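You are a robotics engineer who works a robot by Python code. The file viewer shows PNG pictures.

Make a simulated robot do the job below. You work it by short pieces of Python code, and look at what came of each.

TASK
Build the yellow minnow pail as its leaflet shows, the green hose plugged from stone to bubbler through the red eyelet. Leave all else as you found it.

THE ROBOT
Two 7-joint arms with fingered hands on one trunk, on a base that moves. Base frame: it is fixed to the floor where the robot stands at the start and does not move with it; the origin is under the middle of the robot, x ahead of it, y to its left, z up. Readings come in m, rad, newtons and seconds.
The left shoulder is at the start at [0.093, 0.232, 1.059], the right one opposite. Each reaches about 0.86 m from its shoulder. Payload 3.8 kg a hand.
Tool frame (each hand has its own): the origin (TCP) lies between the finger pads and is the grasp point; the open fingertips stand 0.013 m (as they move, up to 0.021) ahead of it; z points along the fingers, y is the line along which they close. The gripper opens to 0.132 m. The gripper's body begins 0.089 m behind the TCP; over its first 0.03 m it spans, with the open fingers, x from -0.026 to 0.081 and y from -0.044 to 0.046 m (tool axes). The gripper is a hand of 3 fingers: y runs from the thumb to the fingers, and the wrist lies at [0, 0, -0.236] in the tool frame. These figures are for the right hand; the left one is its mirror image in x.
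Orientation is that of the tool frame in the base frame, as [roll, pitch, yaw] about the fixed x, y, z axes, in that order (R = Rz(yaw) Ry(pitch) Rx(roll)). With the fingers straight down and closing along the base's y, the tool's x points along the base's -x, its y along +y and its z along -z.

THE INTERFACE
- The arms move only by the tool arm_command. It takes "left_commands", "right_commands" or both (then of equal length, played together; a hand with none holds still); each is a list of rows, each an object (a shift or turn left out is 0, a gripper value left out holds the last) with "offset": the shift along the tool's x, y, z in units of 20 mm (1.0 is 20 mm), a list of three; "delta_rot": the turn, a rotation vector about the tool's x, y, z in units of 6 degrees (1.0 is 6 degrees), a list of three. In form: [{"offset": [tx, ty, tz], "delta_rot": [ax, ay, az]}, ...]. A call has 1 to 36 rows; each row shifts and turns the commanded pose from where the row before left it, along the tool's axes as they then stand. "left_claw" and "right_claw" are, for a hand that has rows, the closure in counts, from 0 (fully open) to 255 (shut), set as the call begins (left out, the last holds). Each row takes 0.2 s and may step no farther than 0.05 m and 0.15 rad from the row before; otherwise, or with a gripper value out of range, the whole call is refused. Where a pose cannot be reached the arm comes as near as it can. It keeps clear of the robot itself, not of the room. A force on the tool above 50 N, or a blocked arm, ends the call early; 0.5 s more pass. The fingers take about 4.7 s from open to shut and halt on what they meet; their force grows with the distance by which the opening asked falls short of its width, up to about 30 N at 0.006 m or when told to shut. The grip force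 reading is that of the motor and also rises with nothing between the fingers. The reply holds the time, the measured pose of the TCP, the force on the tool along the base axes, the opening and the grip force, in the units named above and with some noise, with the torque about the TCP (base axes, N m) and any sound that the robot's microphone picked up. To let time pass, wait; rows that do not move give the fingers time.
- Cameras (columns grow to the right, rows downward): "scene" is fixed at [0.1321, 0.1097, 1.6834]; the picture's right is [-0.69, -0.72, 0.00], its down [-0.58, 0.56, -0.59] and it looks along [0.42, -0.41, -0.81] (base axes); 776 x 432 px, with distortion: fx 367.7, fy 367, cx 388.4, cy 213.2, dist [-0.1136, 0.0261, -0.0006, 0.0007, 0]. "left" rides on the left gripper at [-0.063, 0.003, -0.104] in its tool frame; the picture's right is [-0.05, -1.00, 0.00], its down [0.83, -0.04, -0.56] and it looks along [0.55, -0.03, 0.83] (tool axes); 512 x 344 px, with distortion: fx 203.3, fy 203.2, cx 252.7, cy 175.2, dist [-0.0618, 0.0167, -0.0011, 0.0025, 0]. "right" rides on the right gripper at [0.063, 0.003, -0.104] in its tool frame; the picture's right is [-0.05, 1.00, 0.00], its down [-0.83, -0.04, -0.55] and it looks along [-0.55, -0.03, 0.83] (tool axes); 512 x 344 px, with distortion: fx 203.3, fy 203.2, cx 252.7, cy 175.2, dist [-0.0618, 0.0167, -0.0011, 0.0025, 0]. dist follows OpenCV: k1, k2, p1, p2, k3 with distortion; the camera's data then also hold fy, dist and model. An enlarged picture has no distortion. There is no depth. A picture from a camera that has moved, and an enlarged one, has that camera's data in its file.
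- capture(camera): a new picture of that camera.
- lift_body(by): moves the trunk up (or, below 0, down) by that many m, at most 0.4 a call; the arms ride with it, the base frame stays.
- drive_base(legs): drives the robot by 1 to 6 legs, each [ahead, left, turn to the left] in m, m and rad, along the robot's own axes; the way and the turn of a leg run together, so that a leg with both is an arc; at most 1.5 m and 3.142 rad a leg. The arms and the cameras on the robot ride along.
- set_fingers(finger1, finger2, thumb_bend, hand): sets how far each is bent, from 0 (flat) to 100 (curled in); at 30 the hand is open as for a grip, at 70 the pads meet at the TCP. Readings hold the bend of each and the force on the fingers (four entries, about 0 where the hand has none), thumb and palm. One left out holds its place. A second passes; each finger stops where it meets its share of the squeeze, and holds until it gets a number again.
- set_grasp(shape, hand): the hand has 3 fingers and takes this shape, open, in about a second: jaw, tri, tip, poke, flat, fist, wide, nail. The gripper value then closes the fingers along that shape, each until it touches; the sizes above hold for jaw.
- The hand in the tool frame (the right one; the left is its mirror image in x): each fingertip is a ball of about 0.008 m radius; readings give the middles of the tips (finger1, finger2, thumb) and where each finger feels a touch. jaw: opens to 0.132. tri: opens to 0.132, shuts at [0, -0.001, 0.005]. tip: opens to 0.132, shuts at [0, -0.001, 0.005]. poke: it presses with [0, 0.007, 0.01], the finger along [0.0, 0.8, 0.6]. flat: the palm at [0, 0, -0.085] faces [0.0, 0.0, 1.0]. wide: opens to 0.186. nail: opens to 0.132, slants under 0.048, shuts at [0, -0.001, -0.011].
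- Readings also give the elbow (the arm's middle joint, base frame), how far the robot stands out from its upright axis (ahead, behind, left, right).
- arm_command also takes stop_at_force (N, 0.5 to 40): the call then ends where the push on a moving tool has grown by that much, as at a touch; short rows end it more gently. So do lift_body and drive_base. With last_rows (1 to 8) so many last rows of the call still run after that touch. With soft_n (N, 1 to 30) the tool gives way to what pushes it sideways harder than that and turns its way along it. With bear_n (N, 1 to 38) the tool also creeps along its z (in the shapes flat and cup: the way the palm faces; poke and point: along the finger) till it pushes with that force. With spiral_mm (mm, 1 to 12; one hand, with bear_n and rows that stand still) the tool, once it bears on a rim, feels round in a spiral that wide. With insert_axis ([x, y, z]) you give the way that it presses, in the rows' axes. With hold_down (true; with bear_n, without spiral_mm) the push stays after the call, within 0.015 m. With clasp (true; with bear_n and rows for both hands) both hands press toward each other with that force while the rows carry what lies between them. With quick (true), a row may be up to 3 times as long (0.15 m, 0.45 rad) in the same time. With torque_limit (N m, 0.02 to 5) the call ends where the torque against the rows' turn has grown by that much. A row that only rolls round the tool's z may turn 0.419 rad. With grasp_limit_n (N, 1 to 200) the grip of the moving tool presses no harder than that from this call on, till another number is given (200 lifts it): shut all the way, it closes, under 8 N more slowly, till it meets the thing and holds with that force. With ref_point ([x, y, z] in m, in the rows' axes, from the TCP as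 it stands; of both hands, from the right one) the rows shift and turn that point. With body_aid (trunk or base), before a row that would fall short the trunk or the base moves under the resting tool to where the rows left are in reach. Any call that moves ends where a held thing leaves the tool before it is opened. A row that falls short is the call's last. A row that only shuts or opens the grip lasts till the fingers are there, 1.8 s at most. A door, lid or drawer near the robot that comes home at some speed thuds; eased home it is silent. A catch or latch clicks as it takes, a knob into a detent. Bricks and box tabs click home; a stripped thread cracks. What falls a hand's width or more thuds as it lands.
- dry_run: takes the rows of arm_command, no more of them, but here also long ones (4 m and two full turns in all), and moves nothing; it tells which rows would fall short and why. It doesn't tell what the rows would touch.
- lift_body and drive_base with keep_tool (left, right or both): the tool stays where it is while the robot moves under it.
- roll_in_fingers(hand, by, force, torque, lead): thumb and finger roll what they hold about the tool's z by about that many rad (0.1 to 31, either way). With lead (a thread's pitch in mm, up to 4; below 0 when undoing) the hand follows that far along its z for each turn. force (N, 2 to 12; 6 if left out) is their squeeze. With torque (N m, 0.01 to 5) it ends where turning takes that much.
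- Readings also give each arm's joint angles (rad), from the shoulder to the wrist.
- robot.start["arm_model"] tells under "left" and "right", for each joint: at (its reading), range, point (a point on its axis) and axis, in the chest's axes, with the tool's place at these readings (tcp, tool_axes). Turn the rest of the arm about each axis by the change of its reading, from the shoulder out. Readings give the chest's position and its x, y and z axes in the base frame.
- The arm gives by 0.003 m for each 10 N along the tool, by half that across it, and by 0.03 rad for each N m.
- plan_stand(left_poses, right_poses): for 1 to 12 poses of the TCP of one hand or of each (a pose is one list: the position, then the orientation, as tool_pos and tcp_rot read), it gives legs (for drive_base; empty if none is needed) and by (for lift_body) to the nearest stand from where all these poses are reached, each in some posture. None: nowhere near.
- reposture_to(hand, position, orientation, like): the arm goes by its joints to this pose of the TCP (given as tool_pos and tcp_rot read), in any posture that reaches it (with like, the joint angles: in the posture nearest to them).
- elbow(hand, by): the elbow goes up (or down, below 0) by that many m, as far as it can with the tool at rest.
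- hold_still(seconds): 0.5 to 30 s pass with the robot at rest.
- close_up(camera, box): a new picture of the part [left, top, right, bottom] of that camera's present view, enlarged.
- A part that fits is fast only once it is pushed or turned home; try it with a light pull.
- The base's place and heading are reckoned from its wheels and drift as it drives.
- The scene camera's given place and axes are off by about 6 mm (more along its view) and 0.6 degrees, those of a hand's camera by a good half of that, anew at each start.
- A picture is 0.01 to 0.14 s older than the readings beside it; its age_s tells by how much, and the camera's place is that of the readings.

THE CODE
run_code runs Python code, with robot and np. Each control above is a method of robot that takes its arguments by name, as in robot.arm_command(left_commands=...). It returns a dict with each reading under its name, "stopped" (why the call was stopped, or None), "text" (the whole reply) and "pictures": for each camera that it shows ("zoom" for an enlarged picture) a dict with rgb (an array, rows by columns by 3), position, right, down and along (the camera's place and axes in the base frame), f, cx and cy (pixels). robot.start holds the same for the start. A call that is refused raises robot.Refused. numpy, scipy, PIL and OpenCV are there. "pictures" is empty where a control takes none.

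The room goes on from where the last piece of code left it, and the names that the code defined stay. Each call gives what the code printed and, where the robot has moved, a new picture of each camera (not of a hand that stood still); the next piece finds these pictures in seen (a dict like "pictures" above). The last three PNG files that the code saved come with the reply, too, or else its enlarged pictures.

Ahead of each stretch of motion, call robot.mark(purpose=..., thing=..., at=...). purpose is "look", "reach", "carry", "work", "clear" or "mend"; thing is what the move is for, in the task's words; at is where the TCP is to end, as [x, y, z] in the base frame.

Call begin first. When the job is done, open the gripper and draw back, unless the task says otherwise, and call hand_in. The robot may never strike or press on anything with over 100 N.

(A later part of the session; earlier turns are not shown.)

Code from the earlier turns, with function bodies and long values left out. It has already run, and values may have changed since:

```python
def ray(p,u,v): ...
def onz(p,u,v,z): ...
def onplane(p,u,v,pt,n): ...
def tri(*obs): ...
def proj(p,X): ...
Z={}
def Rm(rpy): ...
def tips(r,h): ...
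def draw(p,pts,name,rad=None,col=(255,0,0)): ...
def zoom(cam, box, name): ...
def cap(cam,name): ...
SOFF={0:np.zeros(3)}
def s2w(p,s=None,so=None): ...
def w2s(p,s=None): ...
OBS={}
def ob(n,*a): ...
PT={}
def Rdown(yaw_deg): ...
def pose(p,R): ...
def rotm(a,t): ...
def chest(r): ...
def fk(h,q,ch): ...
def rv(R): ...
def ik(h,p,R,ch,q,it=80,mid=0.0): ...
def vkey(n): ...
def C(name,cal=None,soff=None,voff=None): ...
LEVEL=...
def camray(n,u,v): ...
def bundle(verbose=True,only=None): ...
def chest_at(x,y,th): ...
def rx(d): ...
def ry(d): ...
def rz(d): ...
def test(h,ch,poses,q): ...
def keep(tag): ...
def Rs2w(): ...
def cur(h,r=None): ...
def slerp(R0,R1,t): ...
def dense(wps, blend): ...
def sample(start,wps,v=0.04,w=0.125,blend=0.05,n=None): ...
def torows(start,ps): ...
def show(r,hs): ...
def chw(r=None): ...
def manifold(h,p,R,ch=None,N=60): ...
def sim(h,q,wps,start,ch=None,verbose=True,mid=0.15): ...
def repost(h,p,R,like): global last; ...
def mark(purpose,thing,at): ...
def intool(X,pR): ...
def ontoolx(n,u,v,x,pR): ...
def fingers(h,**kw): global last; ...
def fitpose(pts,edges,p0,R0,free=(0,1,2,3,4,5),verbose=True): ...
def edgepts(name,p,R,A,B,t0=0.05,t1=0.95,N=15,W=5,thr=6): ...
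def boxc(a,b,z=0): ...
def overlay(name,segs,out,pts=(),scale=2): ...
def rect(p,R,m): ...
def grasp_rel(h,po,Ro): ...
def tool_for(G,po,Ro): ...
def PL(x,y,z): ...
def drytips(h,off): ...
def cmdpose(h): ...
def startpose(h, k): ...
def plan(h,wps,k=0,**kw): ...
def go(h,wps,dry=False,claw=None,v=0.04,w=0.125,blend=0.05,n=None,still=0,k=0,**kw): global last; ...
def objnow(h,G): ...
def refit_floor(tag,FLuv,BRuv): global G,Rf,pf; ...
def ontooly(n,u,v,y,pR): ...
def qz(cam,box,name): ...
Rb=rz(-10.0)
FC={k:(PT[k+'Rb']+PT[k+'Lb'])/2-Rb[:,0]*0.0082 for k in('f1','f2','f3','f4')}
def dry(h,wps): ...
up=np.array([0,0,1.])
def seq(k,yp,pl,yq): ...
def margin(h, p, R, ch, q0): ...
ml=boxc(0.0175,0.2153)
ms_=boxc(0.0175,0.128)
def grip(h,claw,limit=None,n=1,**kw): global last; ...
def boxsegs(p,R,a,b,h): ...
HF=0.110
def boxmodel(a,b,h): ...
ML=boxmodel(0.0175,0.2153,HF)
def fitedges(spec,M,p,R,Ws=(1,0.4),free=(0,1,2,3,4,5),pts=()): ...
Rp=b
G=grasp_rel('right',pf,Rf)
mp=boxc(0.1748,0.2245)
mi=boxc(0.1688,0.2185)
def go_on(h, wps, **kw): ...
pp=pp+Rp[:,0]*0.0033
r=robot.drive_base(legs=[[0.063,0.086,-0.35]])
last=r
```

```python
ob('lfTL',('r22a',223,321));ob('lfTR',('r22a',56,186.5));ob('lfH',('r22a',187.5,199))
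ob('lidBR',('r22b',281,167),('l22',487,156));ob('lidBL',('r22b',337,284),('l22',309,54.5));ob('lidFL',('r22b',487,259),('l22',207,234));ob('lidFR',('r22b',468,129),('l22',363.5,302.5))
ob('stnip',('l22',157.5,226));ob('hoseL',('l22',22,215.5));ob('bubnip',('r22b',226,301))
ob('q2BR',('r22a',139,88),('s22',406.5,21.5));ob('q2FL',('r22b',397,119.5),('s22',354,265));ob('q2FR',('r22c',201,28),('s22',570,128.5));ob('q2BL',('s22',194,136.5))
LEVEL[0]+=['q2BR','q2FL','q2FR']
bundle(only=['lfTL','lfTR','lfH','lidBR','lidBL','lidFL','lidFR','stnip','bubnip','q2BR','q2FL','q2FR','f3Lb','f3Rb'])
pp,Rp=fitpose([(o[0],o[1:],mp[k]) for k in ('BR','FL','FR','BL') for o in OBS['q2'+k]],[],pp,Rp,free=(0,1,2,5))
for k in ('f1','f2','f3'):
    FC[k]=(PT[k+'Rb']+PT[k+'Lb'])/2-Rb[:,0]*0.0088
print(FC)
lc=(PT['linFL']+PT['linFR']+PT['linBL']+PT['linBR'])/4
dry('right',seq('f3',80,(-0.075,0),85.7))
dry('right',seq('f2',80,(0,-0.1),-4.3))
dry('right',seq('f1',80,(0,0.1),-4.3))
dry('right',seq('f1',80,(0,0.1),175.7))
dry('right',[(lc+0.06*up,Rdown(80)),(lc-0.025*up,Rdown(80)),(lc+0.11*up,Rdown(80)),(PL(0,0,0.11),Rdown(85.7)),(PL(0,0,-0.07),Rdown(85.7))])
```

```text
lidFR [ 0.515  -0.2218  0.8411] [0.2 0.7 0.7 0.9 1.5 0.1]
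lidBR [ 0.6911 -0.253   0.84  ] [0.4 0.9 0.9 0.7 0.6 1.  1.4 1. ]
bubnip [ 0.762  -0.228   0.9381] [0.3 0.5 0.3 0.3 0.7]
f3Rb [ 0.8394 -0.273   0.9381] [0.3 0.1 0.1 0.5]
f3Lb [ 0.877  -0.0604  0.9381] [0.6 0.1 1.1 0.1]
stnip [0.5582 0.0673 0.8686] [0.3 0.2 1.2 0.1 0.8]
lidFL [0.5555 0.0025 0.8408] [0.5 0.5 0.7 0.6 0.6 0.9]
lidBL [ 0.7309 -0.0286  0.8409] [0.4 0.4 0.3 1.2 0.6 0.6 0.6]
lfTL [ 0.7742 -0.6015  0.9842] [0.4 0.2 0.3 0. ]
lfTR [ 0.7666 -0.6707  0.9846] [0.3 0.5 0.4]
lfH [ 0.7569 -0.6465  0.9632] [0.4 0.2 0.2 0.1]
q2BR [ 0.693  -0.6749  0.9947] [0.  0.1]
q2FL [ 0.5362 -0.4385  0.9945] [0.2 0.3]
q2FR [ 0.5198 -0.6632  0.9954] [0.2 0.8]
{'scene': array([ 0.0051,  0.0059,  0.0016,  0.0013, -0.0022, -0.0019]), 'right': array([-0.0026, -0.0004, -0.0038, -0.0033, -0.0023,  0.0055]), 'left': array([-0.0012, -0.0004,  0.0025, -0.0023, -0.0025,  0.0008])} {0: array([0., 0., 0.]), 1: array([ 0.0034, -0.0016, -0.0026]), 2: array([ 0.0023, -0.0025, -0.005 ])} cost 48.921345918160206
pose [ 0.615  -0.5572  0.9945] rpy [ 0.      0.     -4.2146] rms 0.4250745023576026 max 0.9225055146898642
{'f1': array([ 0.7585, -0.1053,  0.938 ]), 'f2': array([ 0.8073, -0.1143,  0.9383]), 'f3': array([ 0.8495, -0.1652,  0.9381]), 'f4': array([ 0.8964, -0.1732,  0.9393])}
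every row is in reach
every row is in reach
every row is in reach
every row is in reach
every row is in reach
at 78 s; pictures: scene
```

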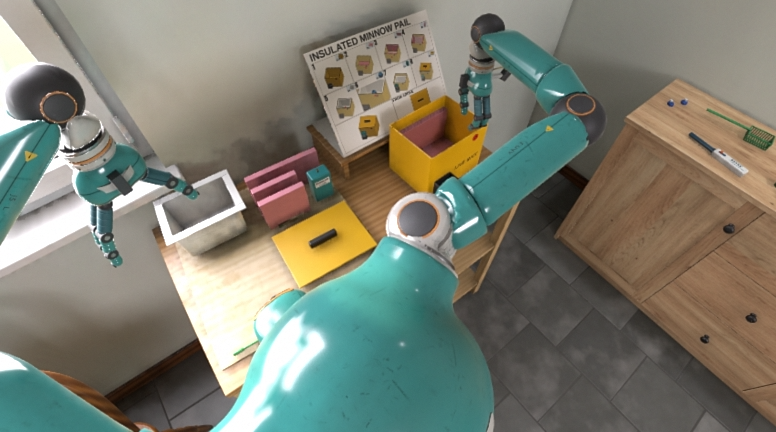

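```python
def hover_foam(k,m,via,yaw=80):
    go('right',via+[(FC[k]+[-0.006,-0.008,0.075],Rdown(yaw)),(FC[k]+0.030*up,Rdown(yaw))],v=0.04,blend=[0.1]*len(via)+[0.03],claw=200)
    qz('right',[205,165,325,262],'rha');qz('right',[205,0,325,80],'rhb')
    for n in ('rha','rhb'): overlay(n,rect(FC[k],Rb,m),'o'+n,[],1)
hover_foam('f3',ml,[])
```

```text
t 81.2 stopped: None
right p [ 0.8499 -0.1639  0.9708] F [0.3, 0.8, -0.5] T [0.02, 0.02, -0.04] gap 0.0279 grip 0.1 bend [61.0, 61.0, 62.0] ff [0.1, 0.1, 0.0, 0.0, 0.1, 0.0] 
  tips [[0.0117, 0.0221, 0.0052], [-0.0125, 0.0217, 0.0062], [0.0003, -0.0234, 0.0038]] q [1.698, 1.159, -1.461, 1.309, -1.37, 1.473, 0.833] elbow [0.5945, -0.3204, 1.2307]
  > right joints allow a turn about the tool's z of: [2.094, -3.84]
  > stops so far: 1
  err mm [0.3731 1.3025 2.686 ] deg [0.0357 0.2027 0.0205] track [0.3731 1.3025 2.686 ]
at 81 s; pictures: scene, right, orha.png, orhb.png
```

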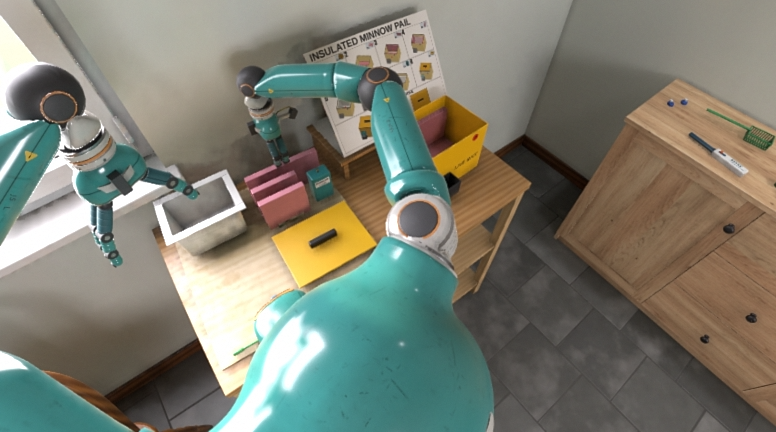

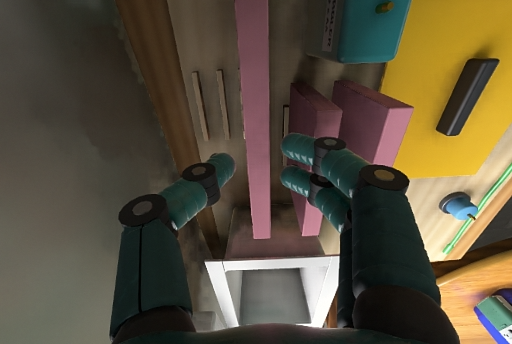

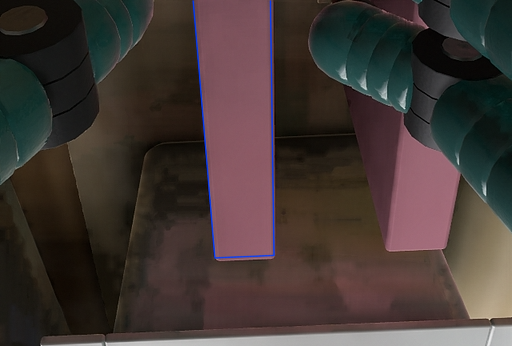

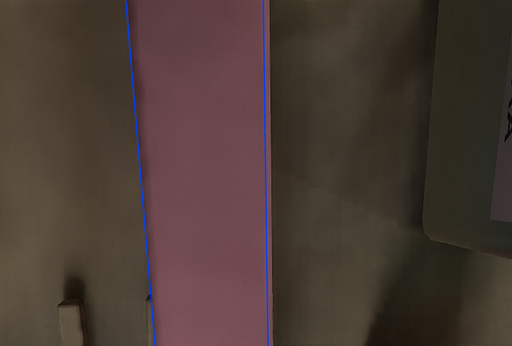

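```python
def pick_foam(k,dx=0.0003):
    global G
    go('right',[(FC[k]+Rb[:,0]*dx-0.0025*up,Rdown(80))],v=0.01,stop_at_force=4)
    assert not last['stopped']
    grip('right',255,9)
    assert last['right_finger forces'][4]>4
    G=grasp_rel('right',FC[k]+0.0007*up,Rb)
pick_foam('f3')
mark('carry','second long pink wall foam',PL(-0.075,0,-0.047))
go('right',[tool_for(G,FC['f3']+0.155*up,Rb),tool_for(G,[0.72,-0.27,1.125],rz(-13)),tool_for(G,PL(-0.035,0,HF+0.012),Rp@rz(-18))],v=0.035,blend=[0.03,0.08])
pf,Rf=objnow('right',G)
keep('23')
qz('scene',[385,60,505,165],'s23');overlay('s23',boxsegs(pf,Rf,0.0175,0.2153,HF),'o1',[],2)
qz('right',[215,215,305,280],'r23a');qz('right',[205,0,305,70],'r23b')
overlay('r23a',rect(pf,Rf,ml),'o2',[],1)
overlay('R23',rect(pf,Rf,ml)+rect(pp,Rp,mp),'o3',[],2)
```

```text
t 83.0 stopped: None
right p [ 0.8503 -0.1646  0.9364] F [1.0, -0.6, -0.7] T [0.03, 0.02, 0.01] gap 0.0279 grip 0.0 bend [61.0, 61.0, 62.0] ff [0.0, 0.0, 0.0, 0.0, 0.0, 0.0] 
  tips [[0.0117, 0.0221, 0.0052], [-0.0125, 0.0217, 0.0062], [0.0003, -0.0234, 0.0038]] q [1.642, 1.141, -1.47, 1.306, -1.393, 1.414, 0.831] elbow [0.5981, -0.3196, 1.2162]
  > right joints allow a turn about the tool's z of: [2.094, -3.84]
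  > stops so far: 1
  err mm [0.4742 0.6526 0.786 ] deg [0.0357 0.2027 0.0205] track [0.4742 0.6526 0.786 ]
t 84.3 stopped: None
right p [ 0.8501 -0.1647  0.9364] F [-0.2, 0.2, 0.2] T [0.01, 0.01, 0.01] gap 0.0135 grip 9.3 bend [66.0, 66.0, 66.0] ff [3.7, 4.5, 0.0, 0.1, 8.1, 0.1] 
  tips [[0.0115, 0.0151, 0.0056], [-0.0122, 0.0137, 0.006], [-0.0006, -0.0162, 0.0047]] q [1.642, 1.143, -1.47, 1.306, -1.393, 1.414, 0.831] elbow [0.5981, -0.3196, 1.2162]
  > left_mean force: [0.1, 0.05, -0.18]
  > right_mean force: [-0.33, 0.31, 0.4]
  > right_touch: [[0.0117, 0.0094, 0.0051], [-0.0108, 0.0091, 0.0058], [0.0003, -0.0088, 0.0042]]
  > right joints allow a turn about the tool's z of: [2.094, -3.84]
  > stops so far: 1
t 88.7 stopped: None
right p [ 0.582  -0.5552  1.1136] F [0.0, -0.3, -0.5] T [0.04, 0.03, 0.0] gap 0.0135 grip 9.2 bend [66.0, 66.0, 66.0] ff [3.7, 4.6, 0.0, 0.1, 8.2, 0.0] 
  tips [[0.0115, 0.0151, 0.0056], [-0.0122, 0.0137, 0.006], [-0.0006, -0.0162, 0.0047]] q [1.817, 2.222, -1.501, 1.452, -1.325, 1.806, 0.182] elbow [0.306, -0.4682, 1.2772]
  > right_touch: [[0.0124, 0.0091, 0.0044], [-0.011, 0.0085, 0.0057], [0.0001, -0.0092, 0.0041]]
  > right joints allow a turn about the tool's z of: [2.793, -3.142]
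  > stops so far: 1
  err mm [ 1.196  -0.9418 -0.5189] deg [0.0116 0.1808 0.1824] track [ 1.196  -0.9418 -0.5189]
  obj in pail frame [-0.0337 -0.0009  0.1215] [ -0.0574   0.1719 -17.8177]
at 89 s; pictures: scene, right, o1.png, o2.png, o3.png
```

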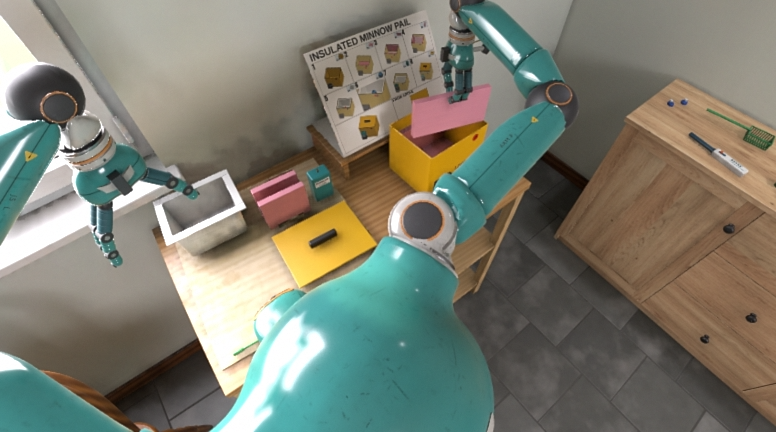

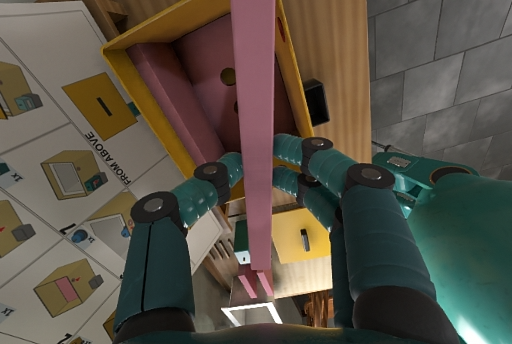

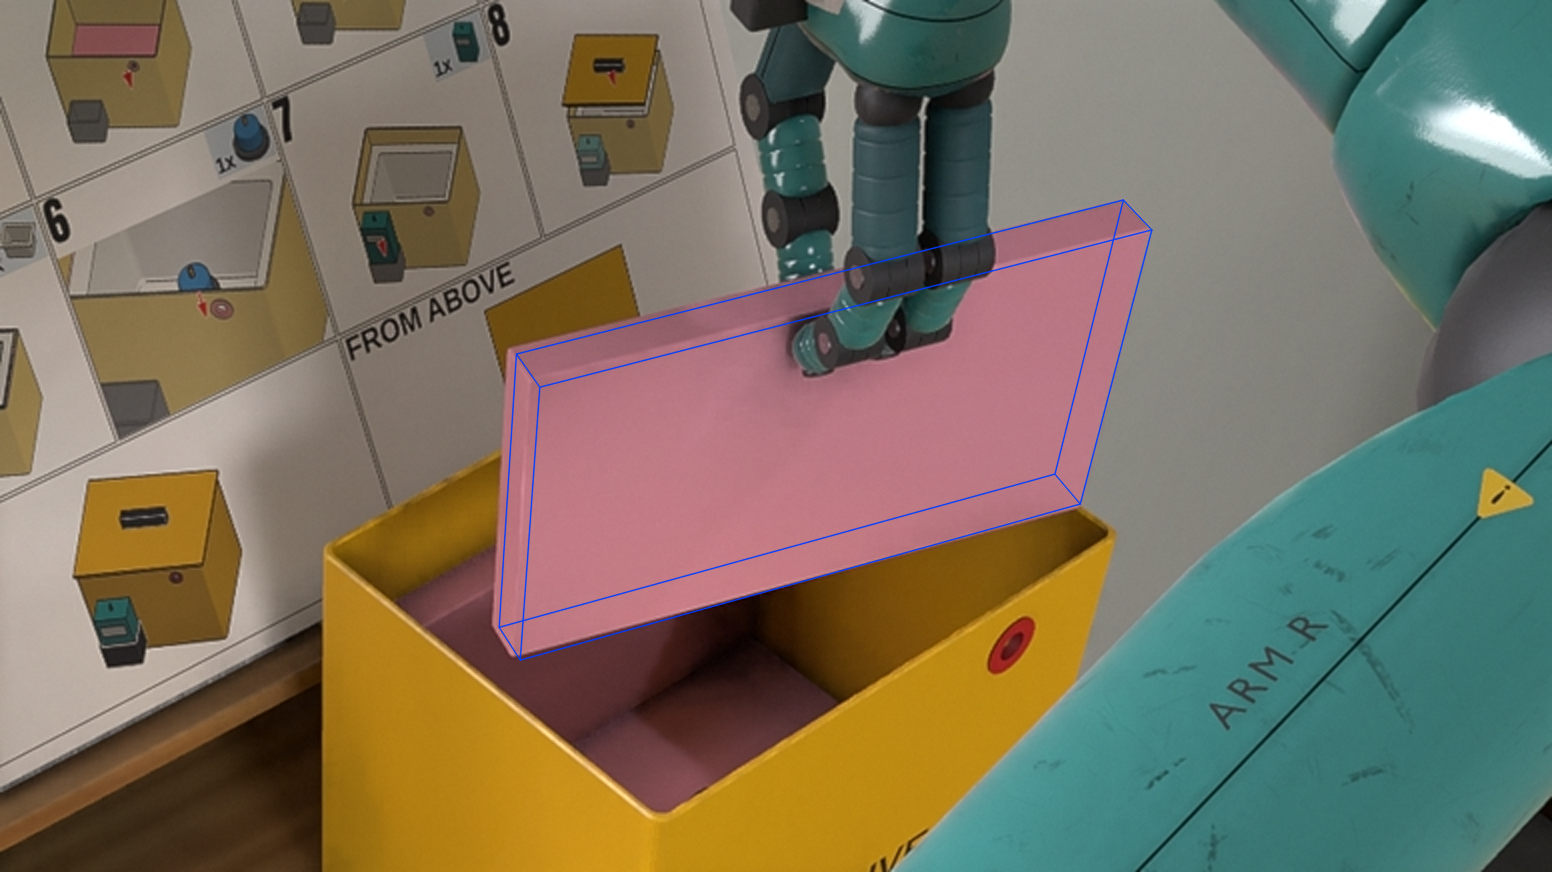

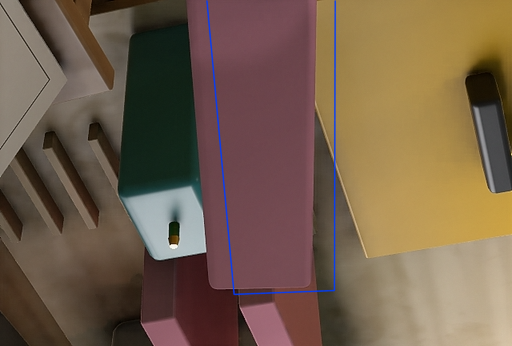

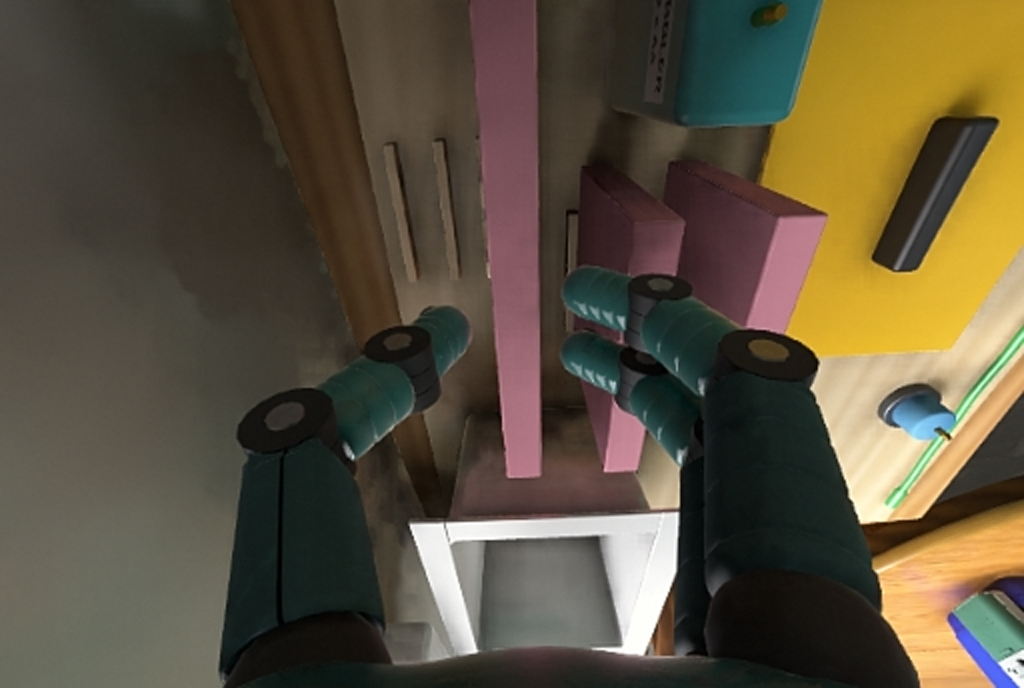

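```python
qz('right',[80,10,170,90],'r23c');qz('right',[270,60,350,140],'r23d')
spec=[('r23a','FLt','FRt',0.02,0.25,8),('r23a','BLt','BRt',0.02,0.25,8),('r23b','FLt','FRt',0.72,0.84,20),('r23b','BLt','BRt',0.72,0.84,20),
('s23','BLt','BRt',0.75,0.97,3),('s23','BLt','BRt',0.05,0.35,3),('s23','FRt','FRb',0.1,0.9,3),('s23','FLb','FRb',0.05,0.95,3),('s23','BLt','BLb',0.1,0.7,4)]
pts=[('r23a',(209,290),ML['BLt']),('r23a',(311,286.5),ML['FLt'])]*5
pf,Rf=fitpose(pts,[],pf,Rf,free=(5,))
pf,Rf,E=fitedges(spec,ML,pf,Rf,Ws=(1.5,0.6,0.3),pts=pts)
G=grasp_rel('right',pf,Rf);objnow('right',G);print(G[0])
overlay('s23',boxsegs(pf,Rf,0.0175,0.2153,HF)+rect(pp,Rp,mp),'o1',E,1)
for n in ('r23c','r23d'): overlay(n,rect(pp,Rp,mp)+rect(pf,Rf,ml),'o'+n,[],1)
```

```text
pose [ 0.5813 -0.5555  1.116 ] rpy [ -0.0574   0.1719 -24.2202] rms 0.41989745573537585 max 0.7113757468689974
pose [ 0.5831 -0.5546  1.1159] rpy [ -0.625    0.5814 -23.6465] rms 0.6910469793573197 max 3.7608664611729448
pose [ 0.5835 -0.555   1.1156] rpy [ -0.4381   0.72   -23.357 ] rms 0.3141126300342426 max 1.3858683559200546
pose [ 0.5836 -0.5551  1.1155] rpy [ -0.3937   0.8009 -23.2921] rms 0.3128843984532052 max 1.626791541989209
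  obj in pail frame [-0.0315 -0.0003  0.121 ] [ -0.3937   0.8009 -19.0775]
[-0.0007 -0.0015 -0.002 ]
at 89 s; pictures: o1.png, or23c.png, or23d.png
```

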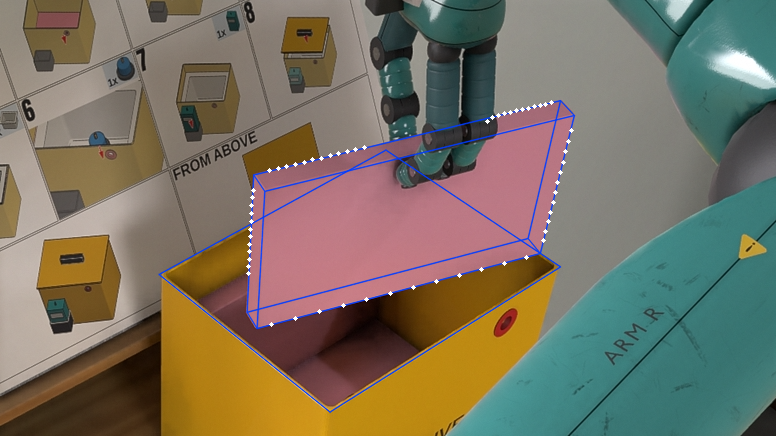

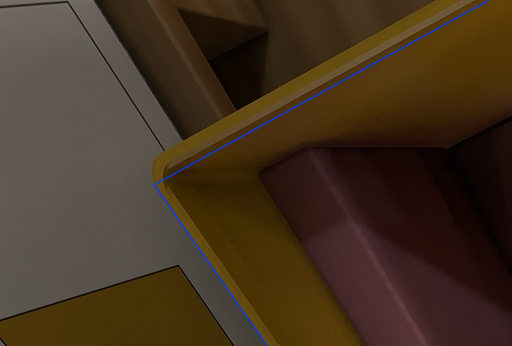

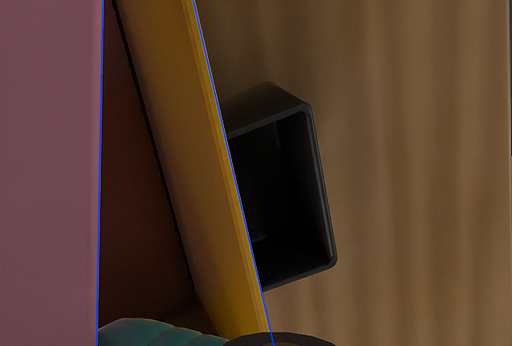

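```python
print(Z['r23c']['age_s'],Z['s23']['age_s'],Z['r23c']['position'])
last=robot.hold_still(seconds=0.5);print(cur('right')[0])
qz('right',[80,10,170,90],'r23c');qz('right',[270,60,350,140],'r23d');qz('scene',[385,60,505,165],'s23');qz('right',[215,215,305,280],'r23a');qz('right',[205,0,305,70],'r23b')
print(Z['r23c']['position'])
pf,Rf=objnow('right',G)
pf,Rf,E=fitedges(spec,ML,pf,Rf,Ws=(1.5,0.6,0.3),pts=pts)
G=grasp_rel('right',pf,Rf);objnow('right',G);print(G[0])
overlay('s23',boxsegs(pf,Rf,0.0175,0.2153,HF)+rect(pp,Rp,mp),'o1',E,1)
for n in ('r23c','r23d'): overlay(n,rect(pp,Rp,mp)+rect(pf,Rf,ml),'o'+n,[],1)
```

```text
0.042 0.081 [ 0.5558 -0.612   1.216 ]
[ 0.5822 -0.5548  1.1137]
[ 0.5562 -0.6104  1.2162]
  obj in pail frame [-0.0313  0.0002  0.1211] [ -0.3911   0.6863 -19.1347]
pose [ 0.5834 -0.5547  1.1158] rpy [ -0.3711   0.8184 -23.1625] rms 0.28508929824996515 max 1.5892219402227696
pose [ 0.5834 -0.5546  1.1159] rpy [ -0.3954   0.8209 -23.1641] rms 0.23038165223360516 max 0.8484821262228326
pose [ 0.5834 -0.5546  1.1159] rpy [ -0.4052   0.843  -23.1615] rms 0.2387578129858622 max 0.9911690515363167
  obj in pail frame [-0.0317  0.0002  0.1213] [ -0.4052   0.843  -18.9469]
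[-0.0006 -0.0011 -0.0022]
at 89 s; pictures: scene, o1.png, or23c.png, or23d.png
```

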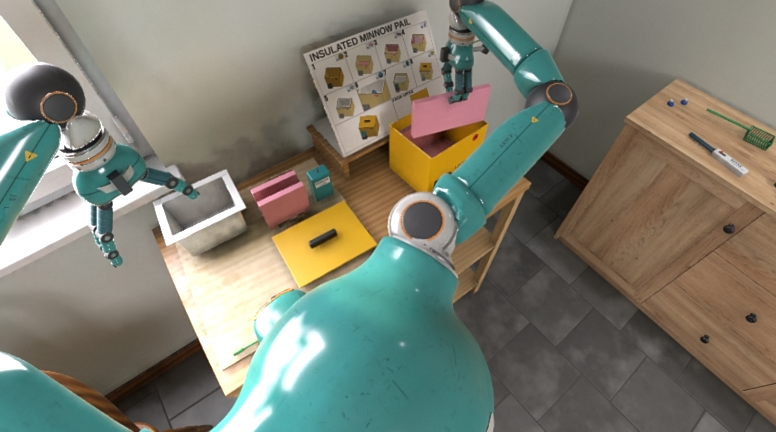

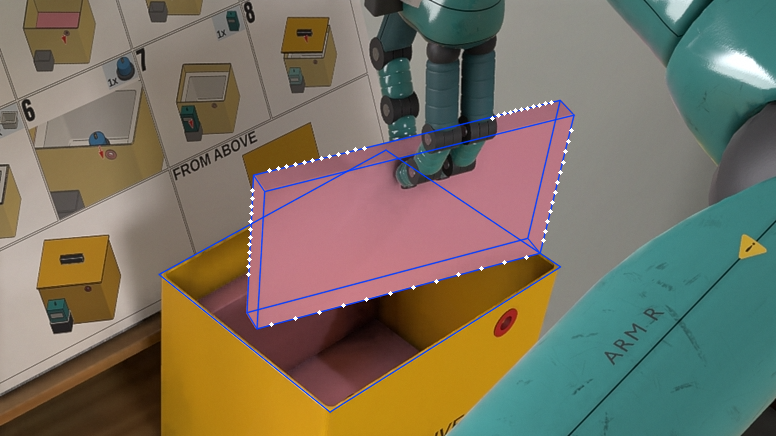

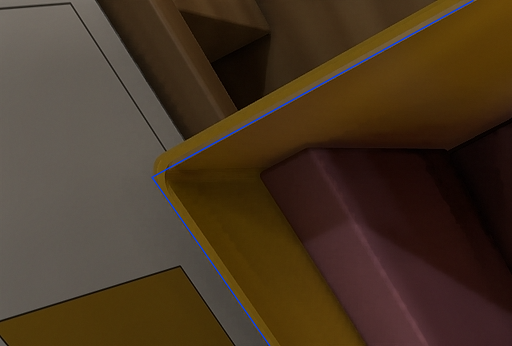

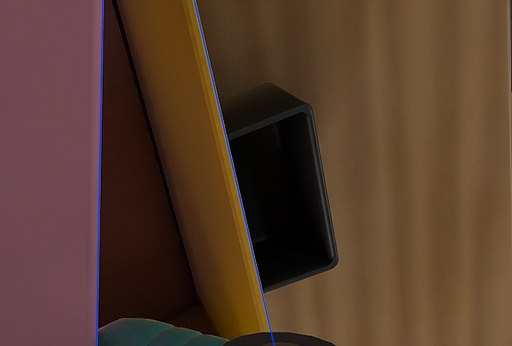

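```python
y0=-0.0006
go('right',[tool_for(G,PL(-0.034,y0,0.097),Rp@rz(-18.5)),tool_for(G,PL(-0.070,y0,0.055),Rp),tool_for(G,PL(-0.0735,y0,0.019),Rp)],v=0.005,w=0.04,blend=[0.008,0.01],stop_at_force=4)
pf,Rf=objnow('right',G)
zoom('scene',[385,85,505,195],'s24')
qz('right',[215,0,335,80],'r24a');qz('right',[190,130,330,300],'r24b')
for n in ('r24a','r24b'): overlay(n,rect(pp,Rp,mp)+rect(pp,Rp,mi)+rect(pf,Rf,ml),'o'+n,[],2)
```

```text
t 94.5 stopped: None
right p [ 0.5412 -0.5521  1.0102] F [0.1, 0.6, -0.5] T [0.02, -0.01, 0.04] gap 0.0135 grip 8.8 bend [66.0, 66.0, 66.0] ff [3.6, 4.5, 0.0, 0.1, 8.1, 0.0] 
  tips [[0.0115, 0.0151, 0.0056], [-0.0122, 0.0137, 0.006], [-0.0006, -0.0162, 0.0047]] q [1.799, 2.389, -1.78, 1.696, -1.323, 1.489, -0.148] elbow [0.2526, -0.4659, 1.2632]
  > right_touch: [[0.0111, 0.0085, 0.0051], [-0.0108, 0.0087, 0.0056], [-0.0005, -0.009, 0.0041]]
  > right joints allow a turn about the tool's z of: [3.142, -2.793]
  > stops so far: 1
  err mm [ 0.6571  0.8064 -1.1451] deg [0.0775 0.1484 0.0199] track [ 0.6571  0.8064 -1.1451]
  obj in pail frame [-0.0729  0.0003  0.0179] [0.0664 0.1537 0.02  ]
at 94 s; pictures: scene, right, s24.png, or24a.png, or24b.png
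```

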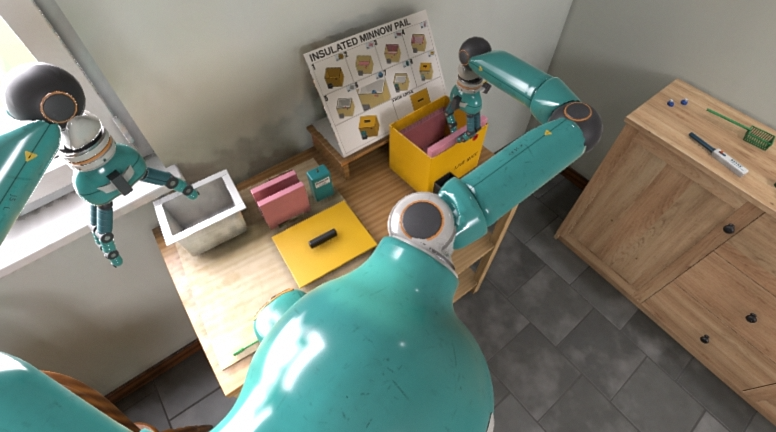

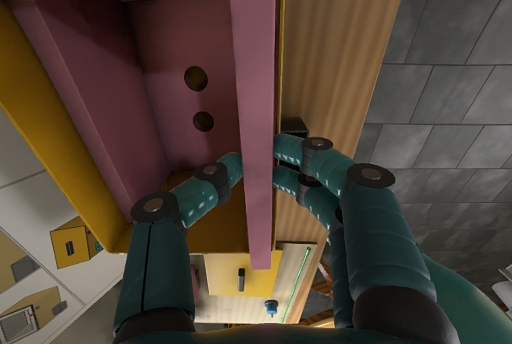

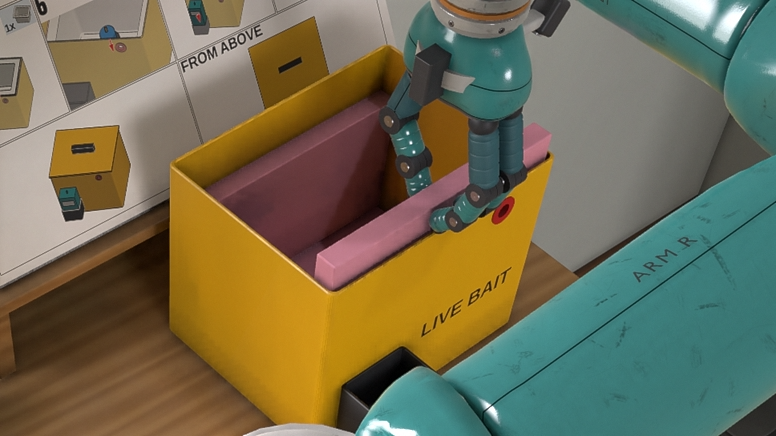

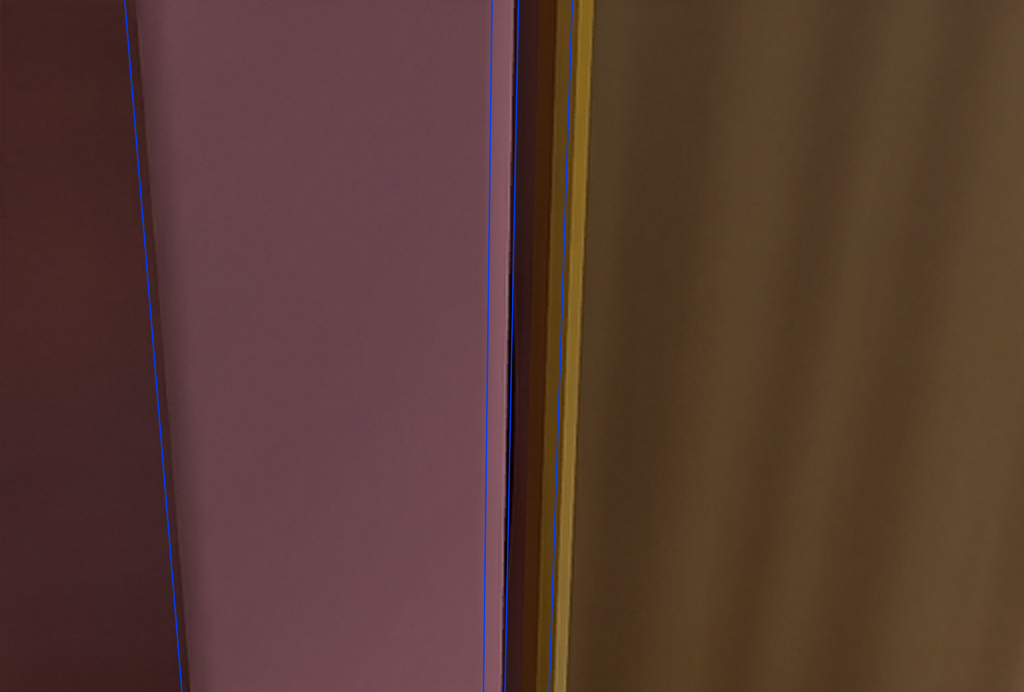

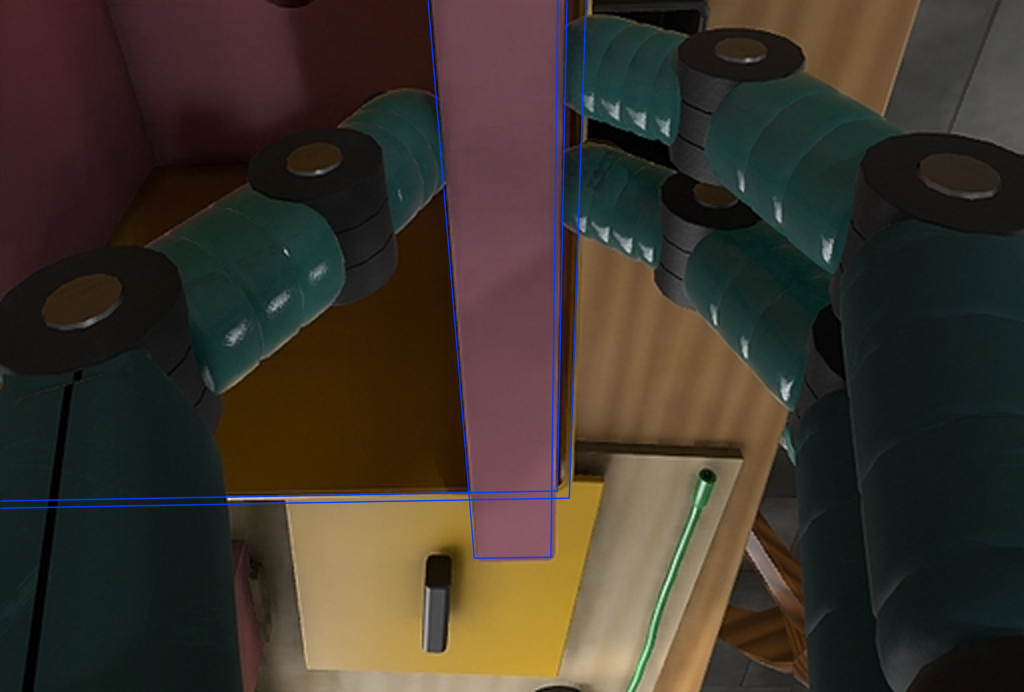

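```python
def lay(nrm,gap,outer,ztip=0.0075,tilt=8):
    # nrm: unit vector toward the wall (pail frame)
    p,R=cur('right');tp=np.array(last['right_fingertips']);n=Rp@np.array(nrm,float)
    piv=p+R@tp[outer].mean(0)
    dR=rotm(np.cross(n,up),np.radians(tilt))
    p1=piv+dR@(p-piv)+n*gap+up*(pp[2]+ztip-piv[2]);R1=dR@R
    assert R1[:,2]@n>0.08
    go('right',[(p1,R1)],v=0.002,w=0.04,k=0.5,grasp_limit_n=4,still=2)
lay([-1,0,0],0.0034,[0,1],ztip=0.008)
zoom('scene',[385,85,505,195],'s25');
```

```text
t 96.0 stopped: None
right p [ 0.5383 -0.5505  1.0061] F [1.0, -0.2, -0.2] T [-0.03, -0.05, 0.01] gap 0.0144 grip 3.7 bend [66.0, 66.0, 65.0] ff [1.7, 2.1, 0.0, 0.1, 5.2, 0.1] 
  tips [[0.0115, 0.0151, 0.0056], [-0.0122, 0.0153, 0.006], [-0.0006, -0.0162, 0.0047]] q [1.754, 2.29, -1.784, 1.62, -1.302, 1.578, -0.145] elbow [0.2852, -0.4706, 1.2716]
  > left_mean force: [-0.24, 0.07, 0.23]
  > right_mean force: [1.22, -0.12, 0.3]
  > right_touch: [[0.0126, 0.0082, 0.0047], [-0.0106, 0.0075, 0.0051], [-0.0002, -0.0084, 0.0047]]
  > right joints allow a turn about the tool's z of: [3.142, -2.793]
  > stops so far: 1
  err mm [-0.1821  1.3147 -0.2834] deg [ 0.0739 -0.0857 -0.0488] track [-0.1885  1.5163 -0.5873]
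at 96 s; pictures: scene, right, s25.png
```

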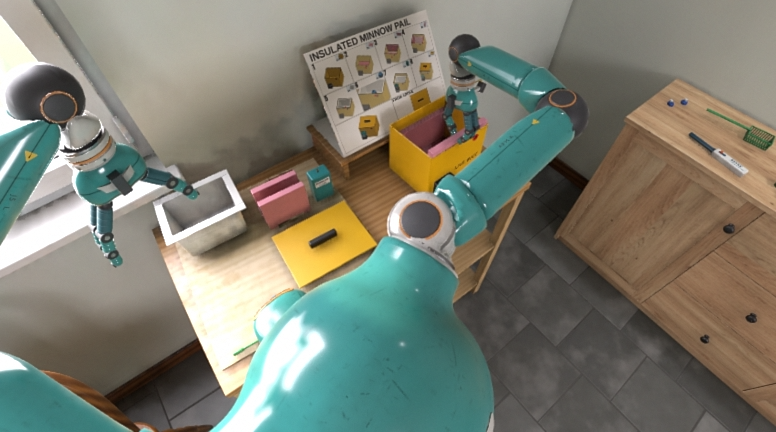

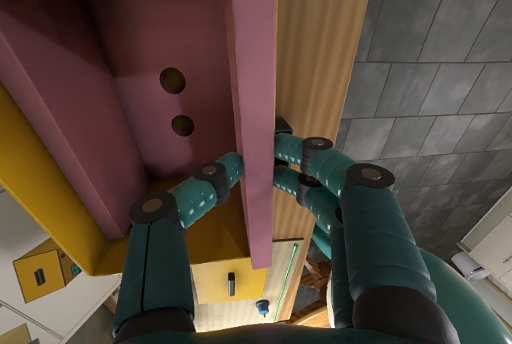

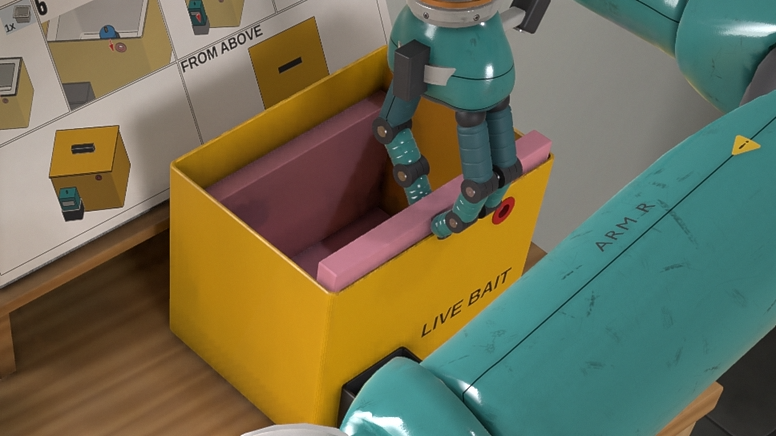

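```python
def slide(nrm,outer,dz=0.057):
    fingers('right',**({'thumb_bend':56} if outer==[2] else {'finger1':56,'finger2':56}))
    tp=np.array(last['right_fingertips']);assert np.abs(tp[outer,1]).min()>0.0205
    p,R=cmdpose('right');n=Rp@np.array(nrm,float);g=(p+n*0.0005-dz*up,R)
    for i in range(4):
        go('right',[g],v=0.011)
        if not last['stopped'] or 'held thing' not in last['stopped'] or cur('right')[0][2]-g[0][2]<0.002: break
slide([-1,0,0],[0,1])
zoom('scene',[385,85,505,195],'s25');
```

```text
t 97.2 stopped: None
right p [ 0.5382 -0.5504  1.0062] F [0.7, 0.5, 0.4] T [-0.02, -0.01, -0.02] gap 0.0255 grip 0.1 bend [62.0, 62.0, 65.0] ff [0.0, 0.0, 0.0, 0.0, 0.5, 0.0] 
  tips [[0.0119, 0.0225, 0.0047], [-0.0123, 0.0211, 0.0051], [-0.0007, -0.0171, 0.0049]] q [1.754, 2.29, -1.784, 1.62, -1.302, 1.58, -0.145] elbow [0.2852, -0.4706, 1.2716]
  > left_mean force: [-0.02, -0.07, 0.12]
  > right_mean force: [0.76, -0.18, 0.25]
  > right_touch: [-, -, [-0.0001, -0.0092, 0.0064]]
  > stops so far: 1
t 98.9 stopped: None
right p [ 0.5384 -0.5502  0.9488] F [1.0, -0.5, 0.4] T [-0.03, -0.04, -0.01] gap 0.0336 grip 0.3 bend [57.0, 57.0, 65.0] ff [0.1, 0.0, 0.0, 0.0, 1.2, 0.1] 
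  tips [[0.0119, 0.0297, 0.005], [-0.0119, 0.0302, 0.006], [-0.0007, -0.0171, 0.0049]] q [1.751, 2.253, -1.96, 1.635, -1.3, 1.396, -0.143] elbow [0.2922, -0.4714, 1.2661]
  > right_touch: [-, -, [0.0003, -0.0099, 0.0059]]
  > right joints allow a turn about the tool's z of: [3.142, -2.793]
  > stops so far: 1
  err mm [ 0.1096  1.7022 -0.5712] deg [ 0.1231  0.1076 -0.0597] track [ 0.1096  1.7022 -0.5712]
at 99 s; pictures: scene, right, s25.png
```

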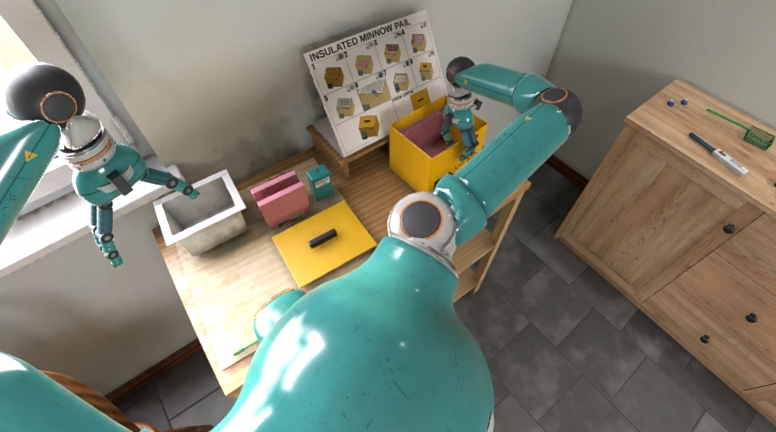

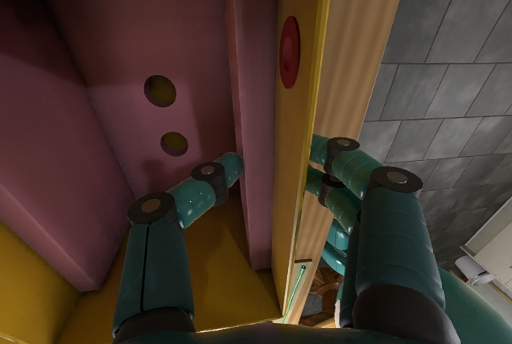

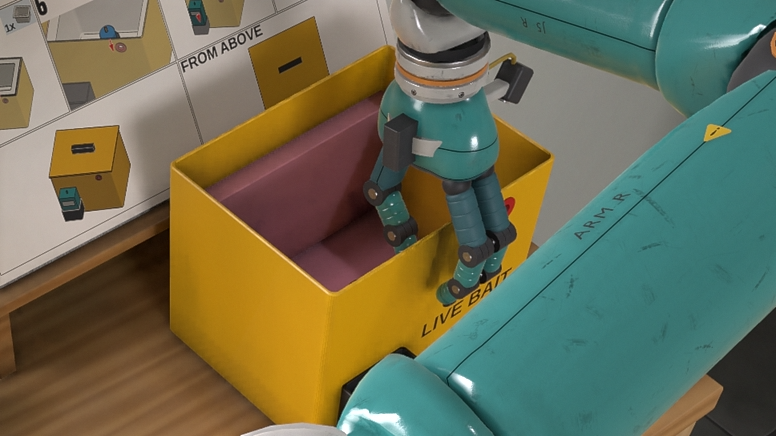

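```python
def leave(nrm):
    p,R=cmdpose('right');n=Rp@np.array(nrm,float)
    grip('right',196,200)
    return [(p+n*0.001+0.01*up,R),(p+n*0.001+0.105*up,R)]
mark('clear','second long pink wall foam',cur('right')[0]+0.1*up)
via=leave([-1,0,0])
def hover_foam(k,m,via,yaw=80):
    go('right',via+[(FC[k]+[-0.006,-0.008,0.075],Rdown(yaw)),(FC[k]+0.030*up,Rdown(yaw))],v=0.04,blend=[0.003,0.035,0.03])
    qz('right',[205,165,325,262],'rha');qz('right',[205,0,325,80],'rhb')
    for n in ('rha','rhb'): overlay(n,rect(FC[k],Rb,m),'o'+n,[],1)
mark('reach','short pink wall foam',FC['f2'])
hover_foam('f2',ms_,via)
qz('scene',[380,90,500,205],'s26');overlay('s26',rect(pp,Rp,mp),'o1',[],2)
```

```text
t 99.6 stopped: None
right p [ 0.5379 -0.5503  0.9489] F [0.6, -0.3, 0.4] T [-0.02, 0.0, 0.0] gap 0.0322 grip 0.1 bend [61.0, 61.0, 60.0] ff [0.0, 0.0, 0.0, 0.1, 0.0, 0.0] 
  tips [[0.0119, 0.0226, 0.0051], [-0.0117, 0.0228, 0.0069], [0.0001, -0.0262, 0.004]] q [1.751, 2.253, -1.96, 1.635, -1.302, 1.396, -0.143] elbow [0.2884, -0.4683, 1.2643]
  > left_mean force: [-0.09, 0.28, 0.04]
  > right_mean force: [0.63, -0.06, 0.19]
  > right joints allow a turn about the tool's z of: [3.142, -2.793]
  > stops so far: 1
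t 103.7 stopped: None
right p [ 0.8091 -0.1143  0.9696] F [0.2, 0.1, 0.7] T [-0.02, 0.01, 0.0] gap 0.0303 grip 0.0 bend [61.0, 61.0, 61.0] ff [0.0, 0.0, 0.0, 0.1, 0.1, 0.0] 
  tips [[0.0119, 0.0226, 0.0051], [-0.0117, 0.0228, 0.0069], [0.0004, -0.0242, 0.004]] q [1.808, 1.164, -1.602, 1.524, -1.319, 1.382, 1.033] elbow [0.5927, -0.3155, 1.2561]
  > right joints allow a turn about the tool's z of: [1.92, -4.014]
  > stops so far: 1
  err mm [ 1.7995 -0.0058  1.3125] deg [-0.0623 -0.0235  0.0206] track [ 1.7995 -0.0058  1.3125]
at 104 s; pictures: scene, right, orha.png, orhb.png, o1.png
```

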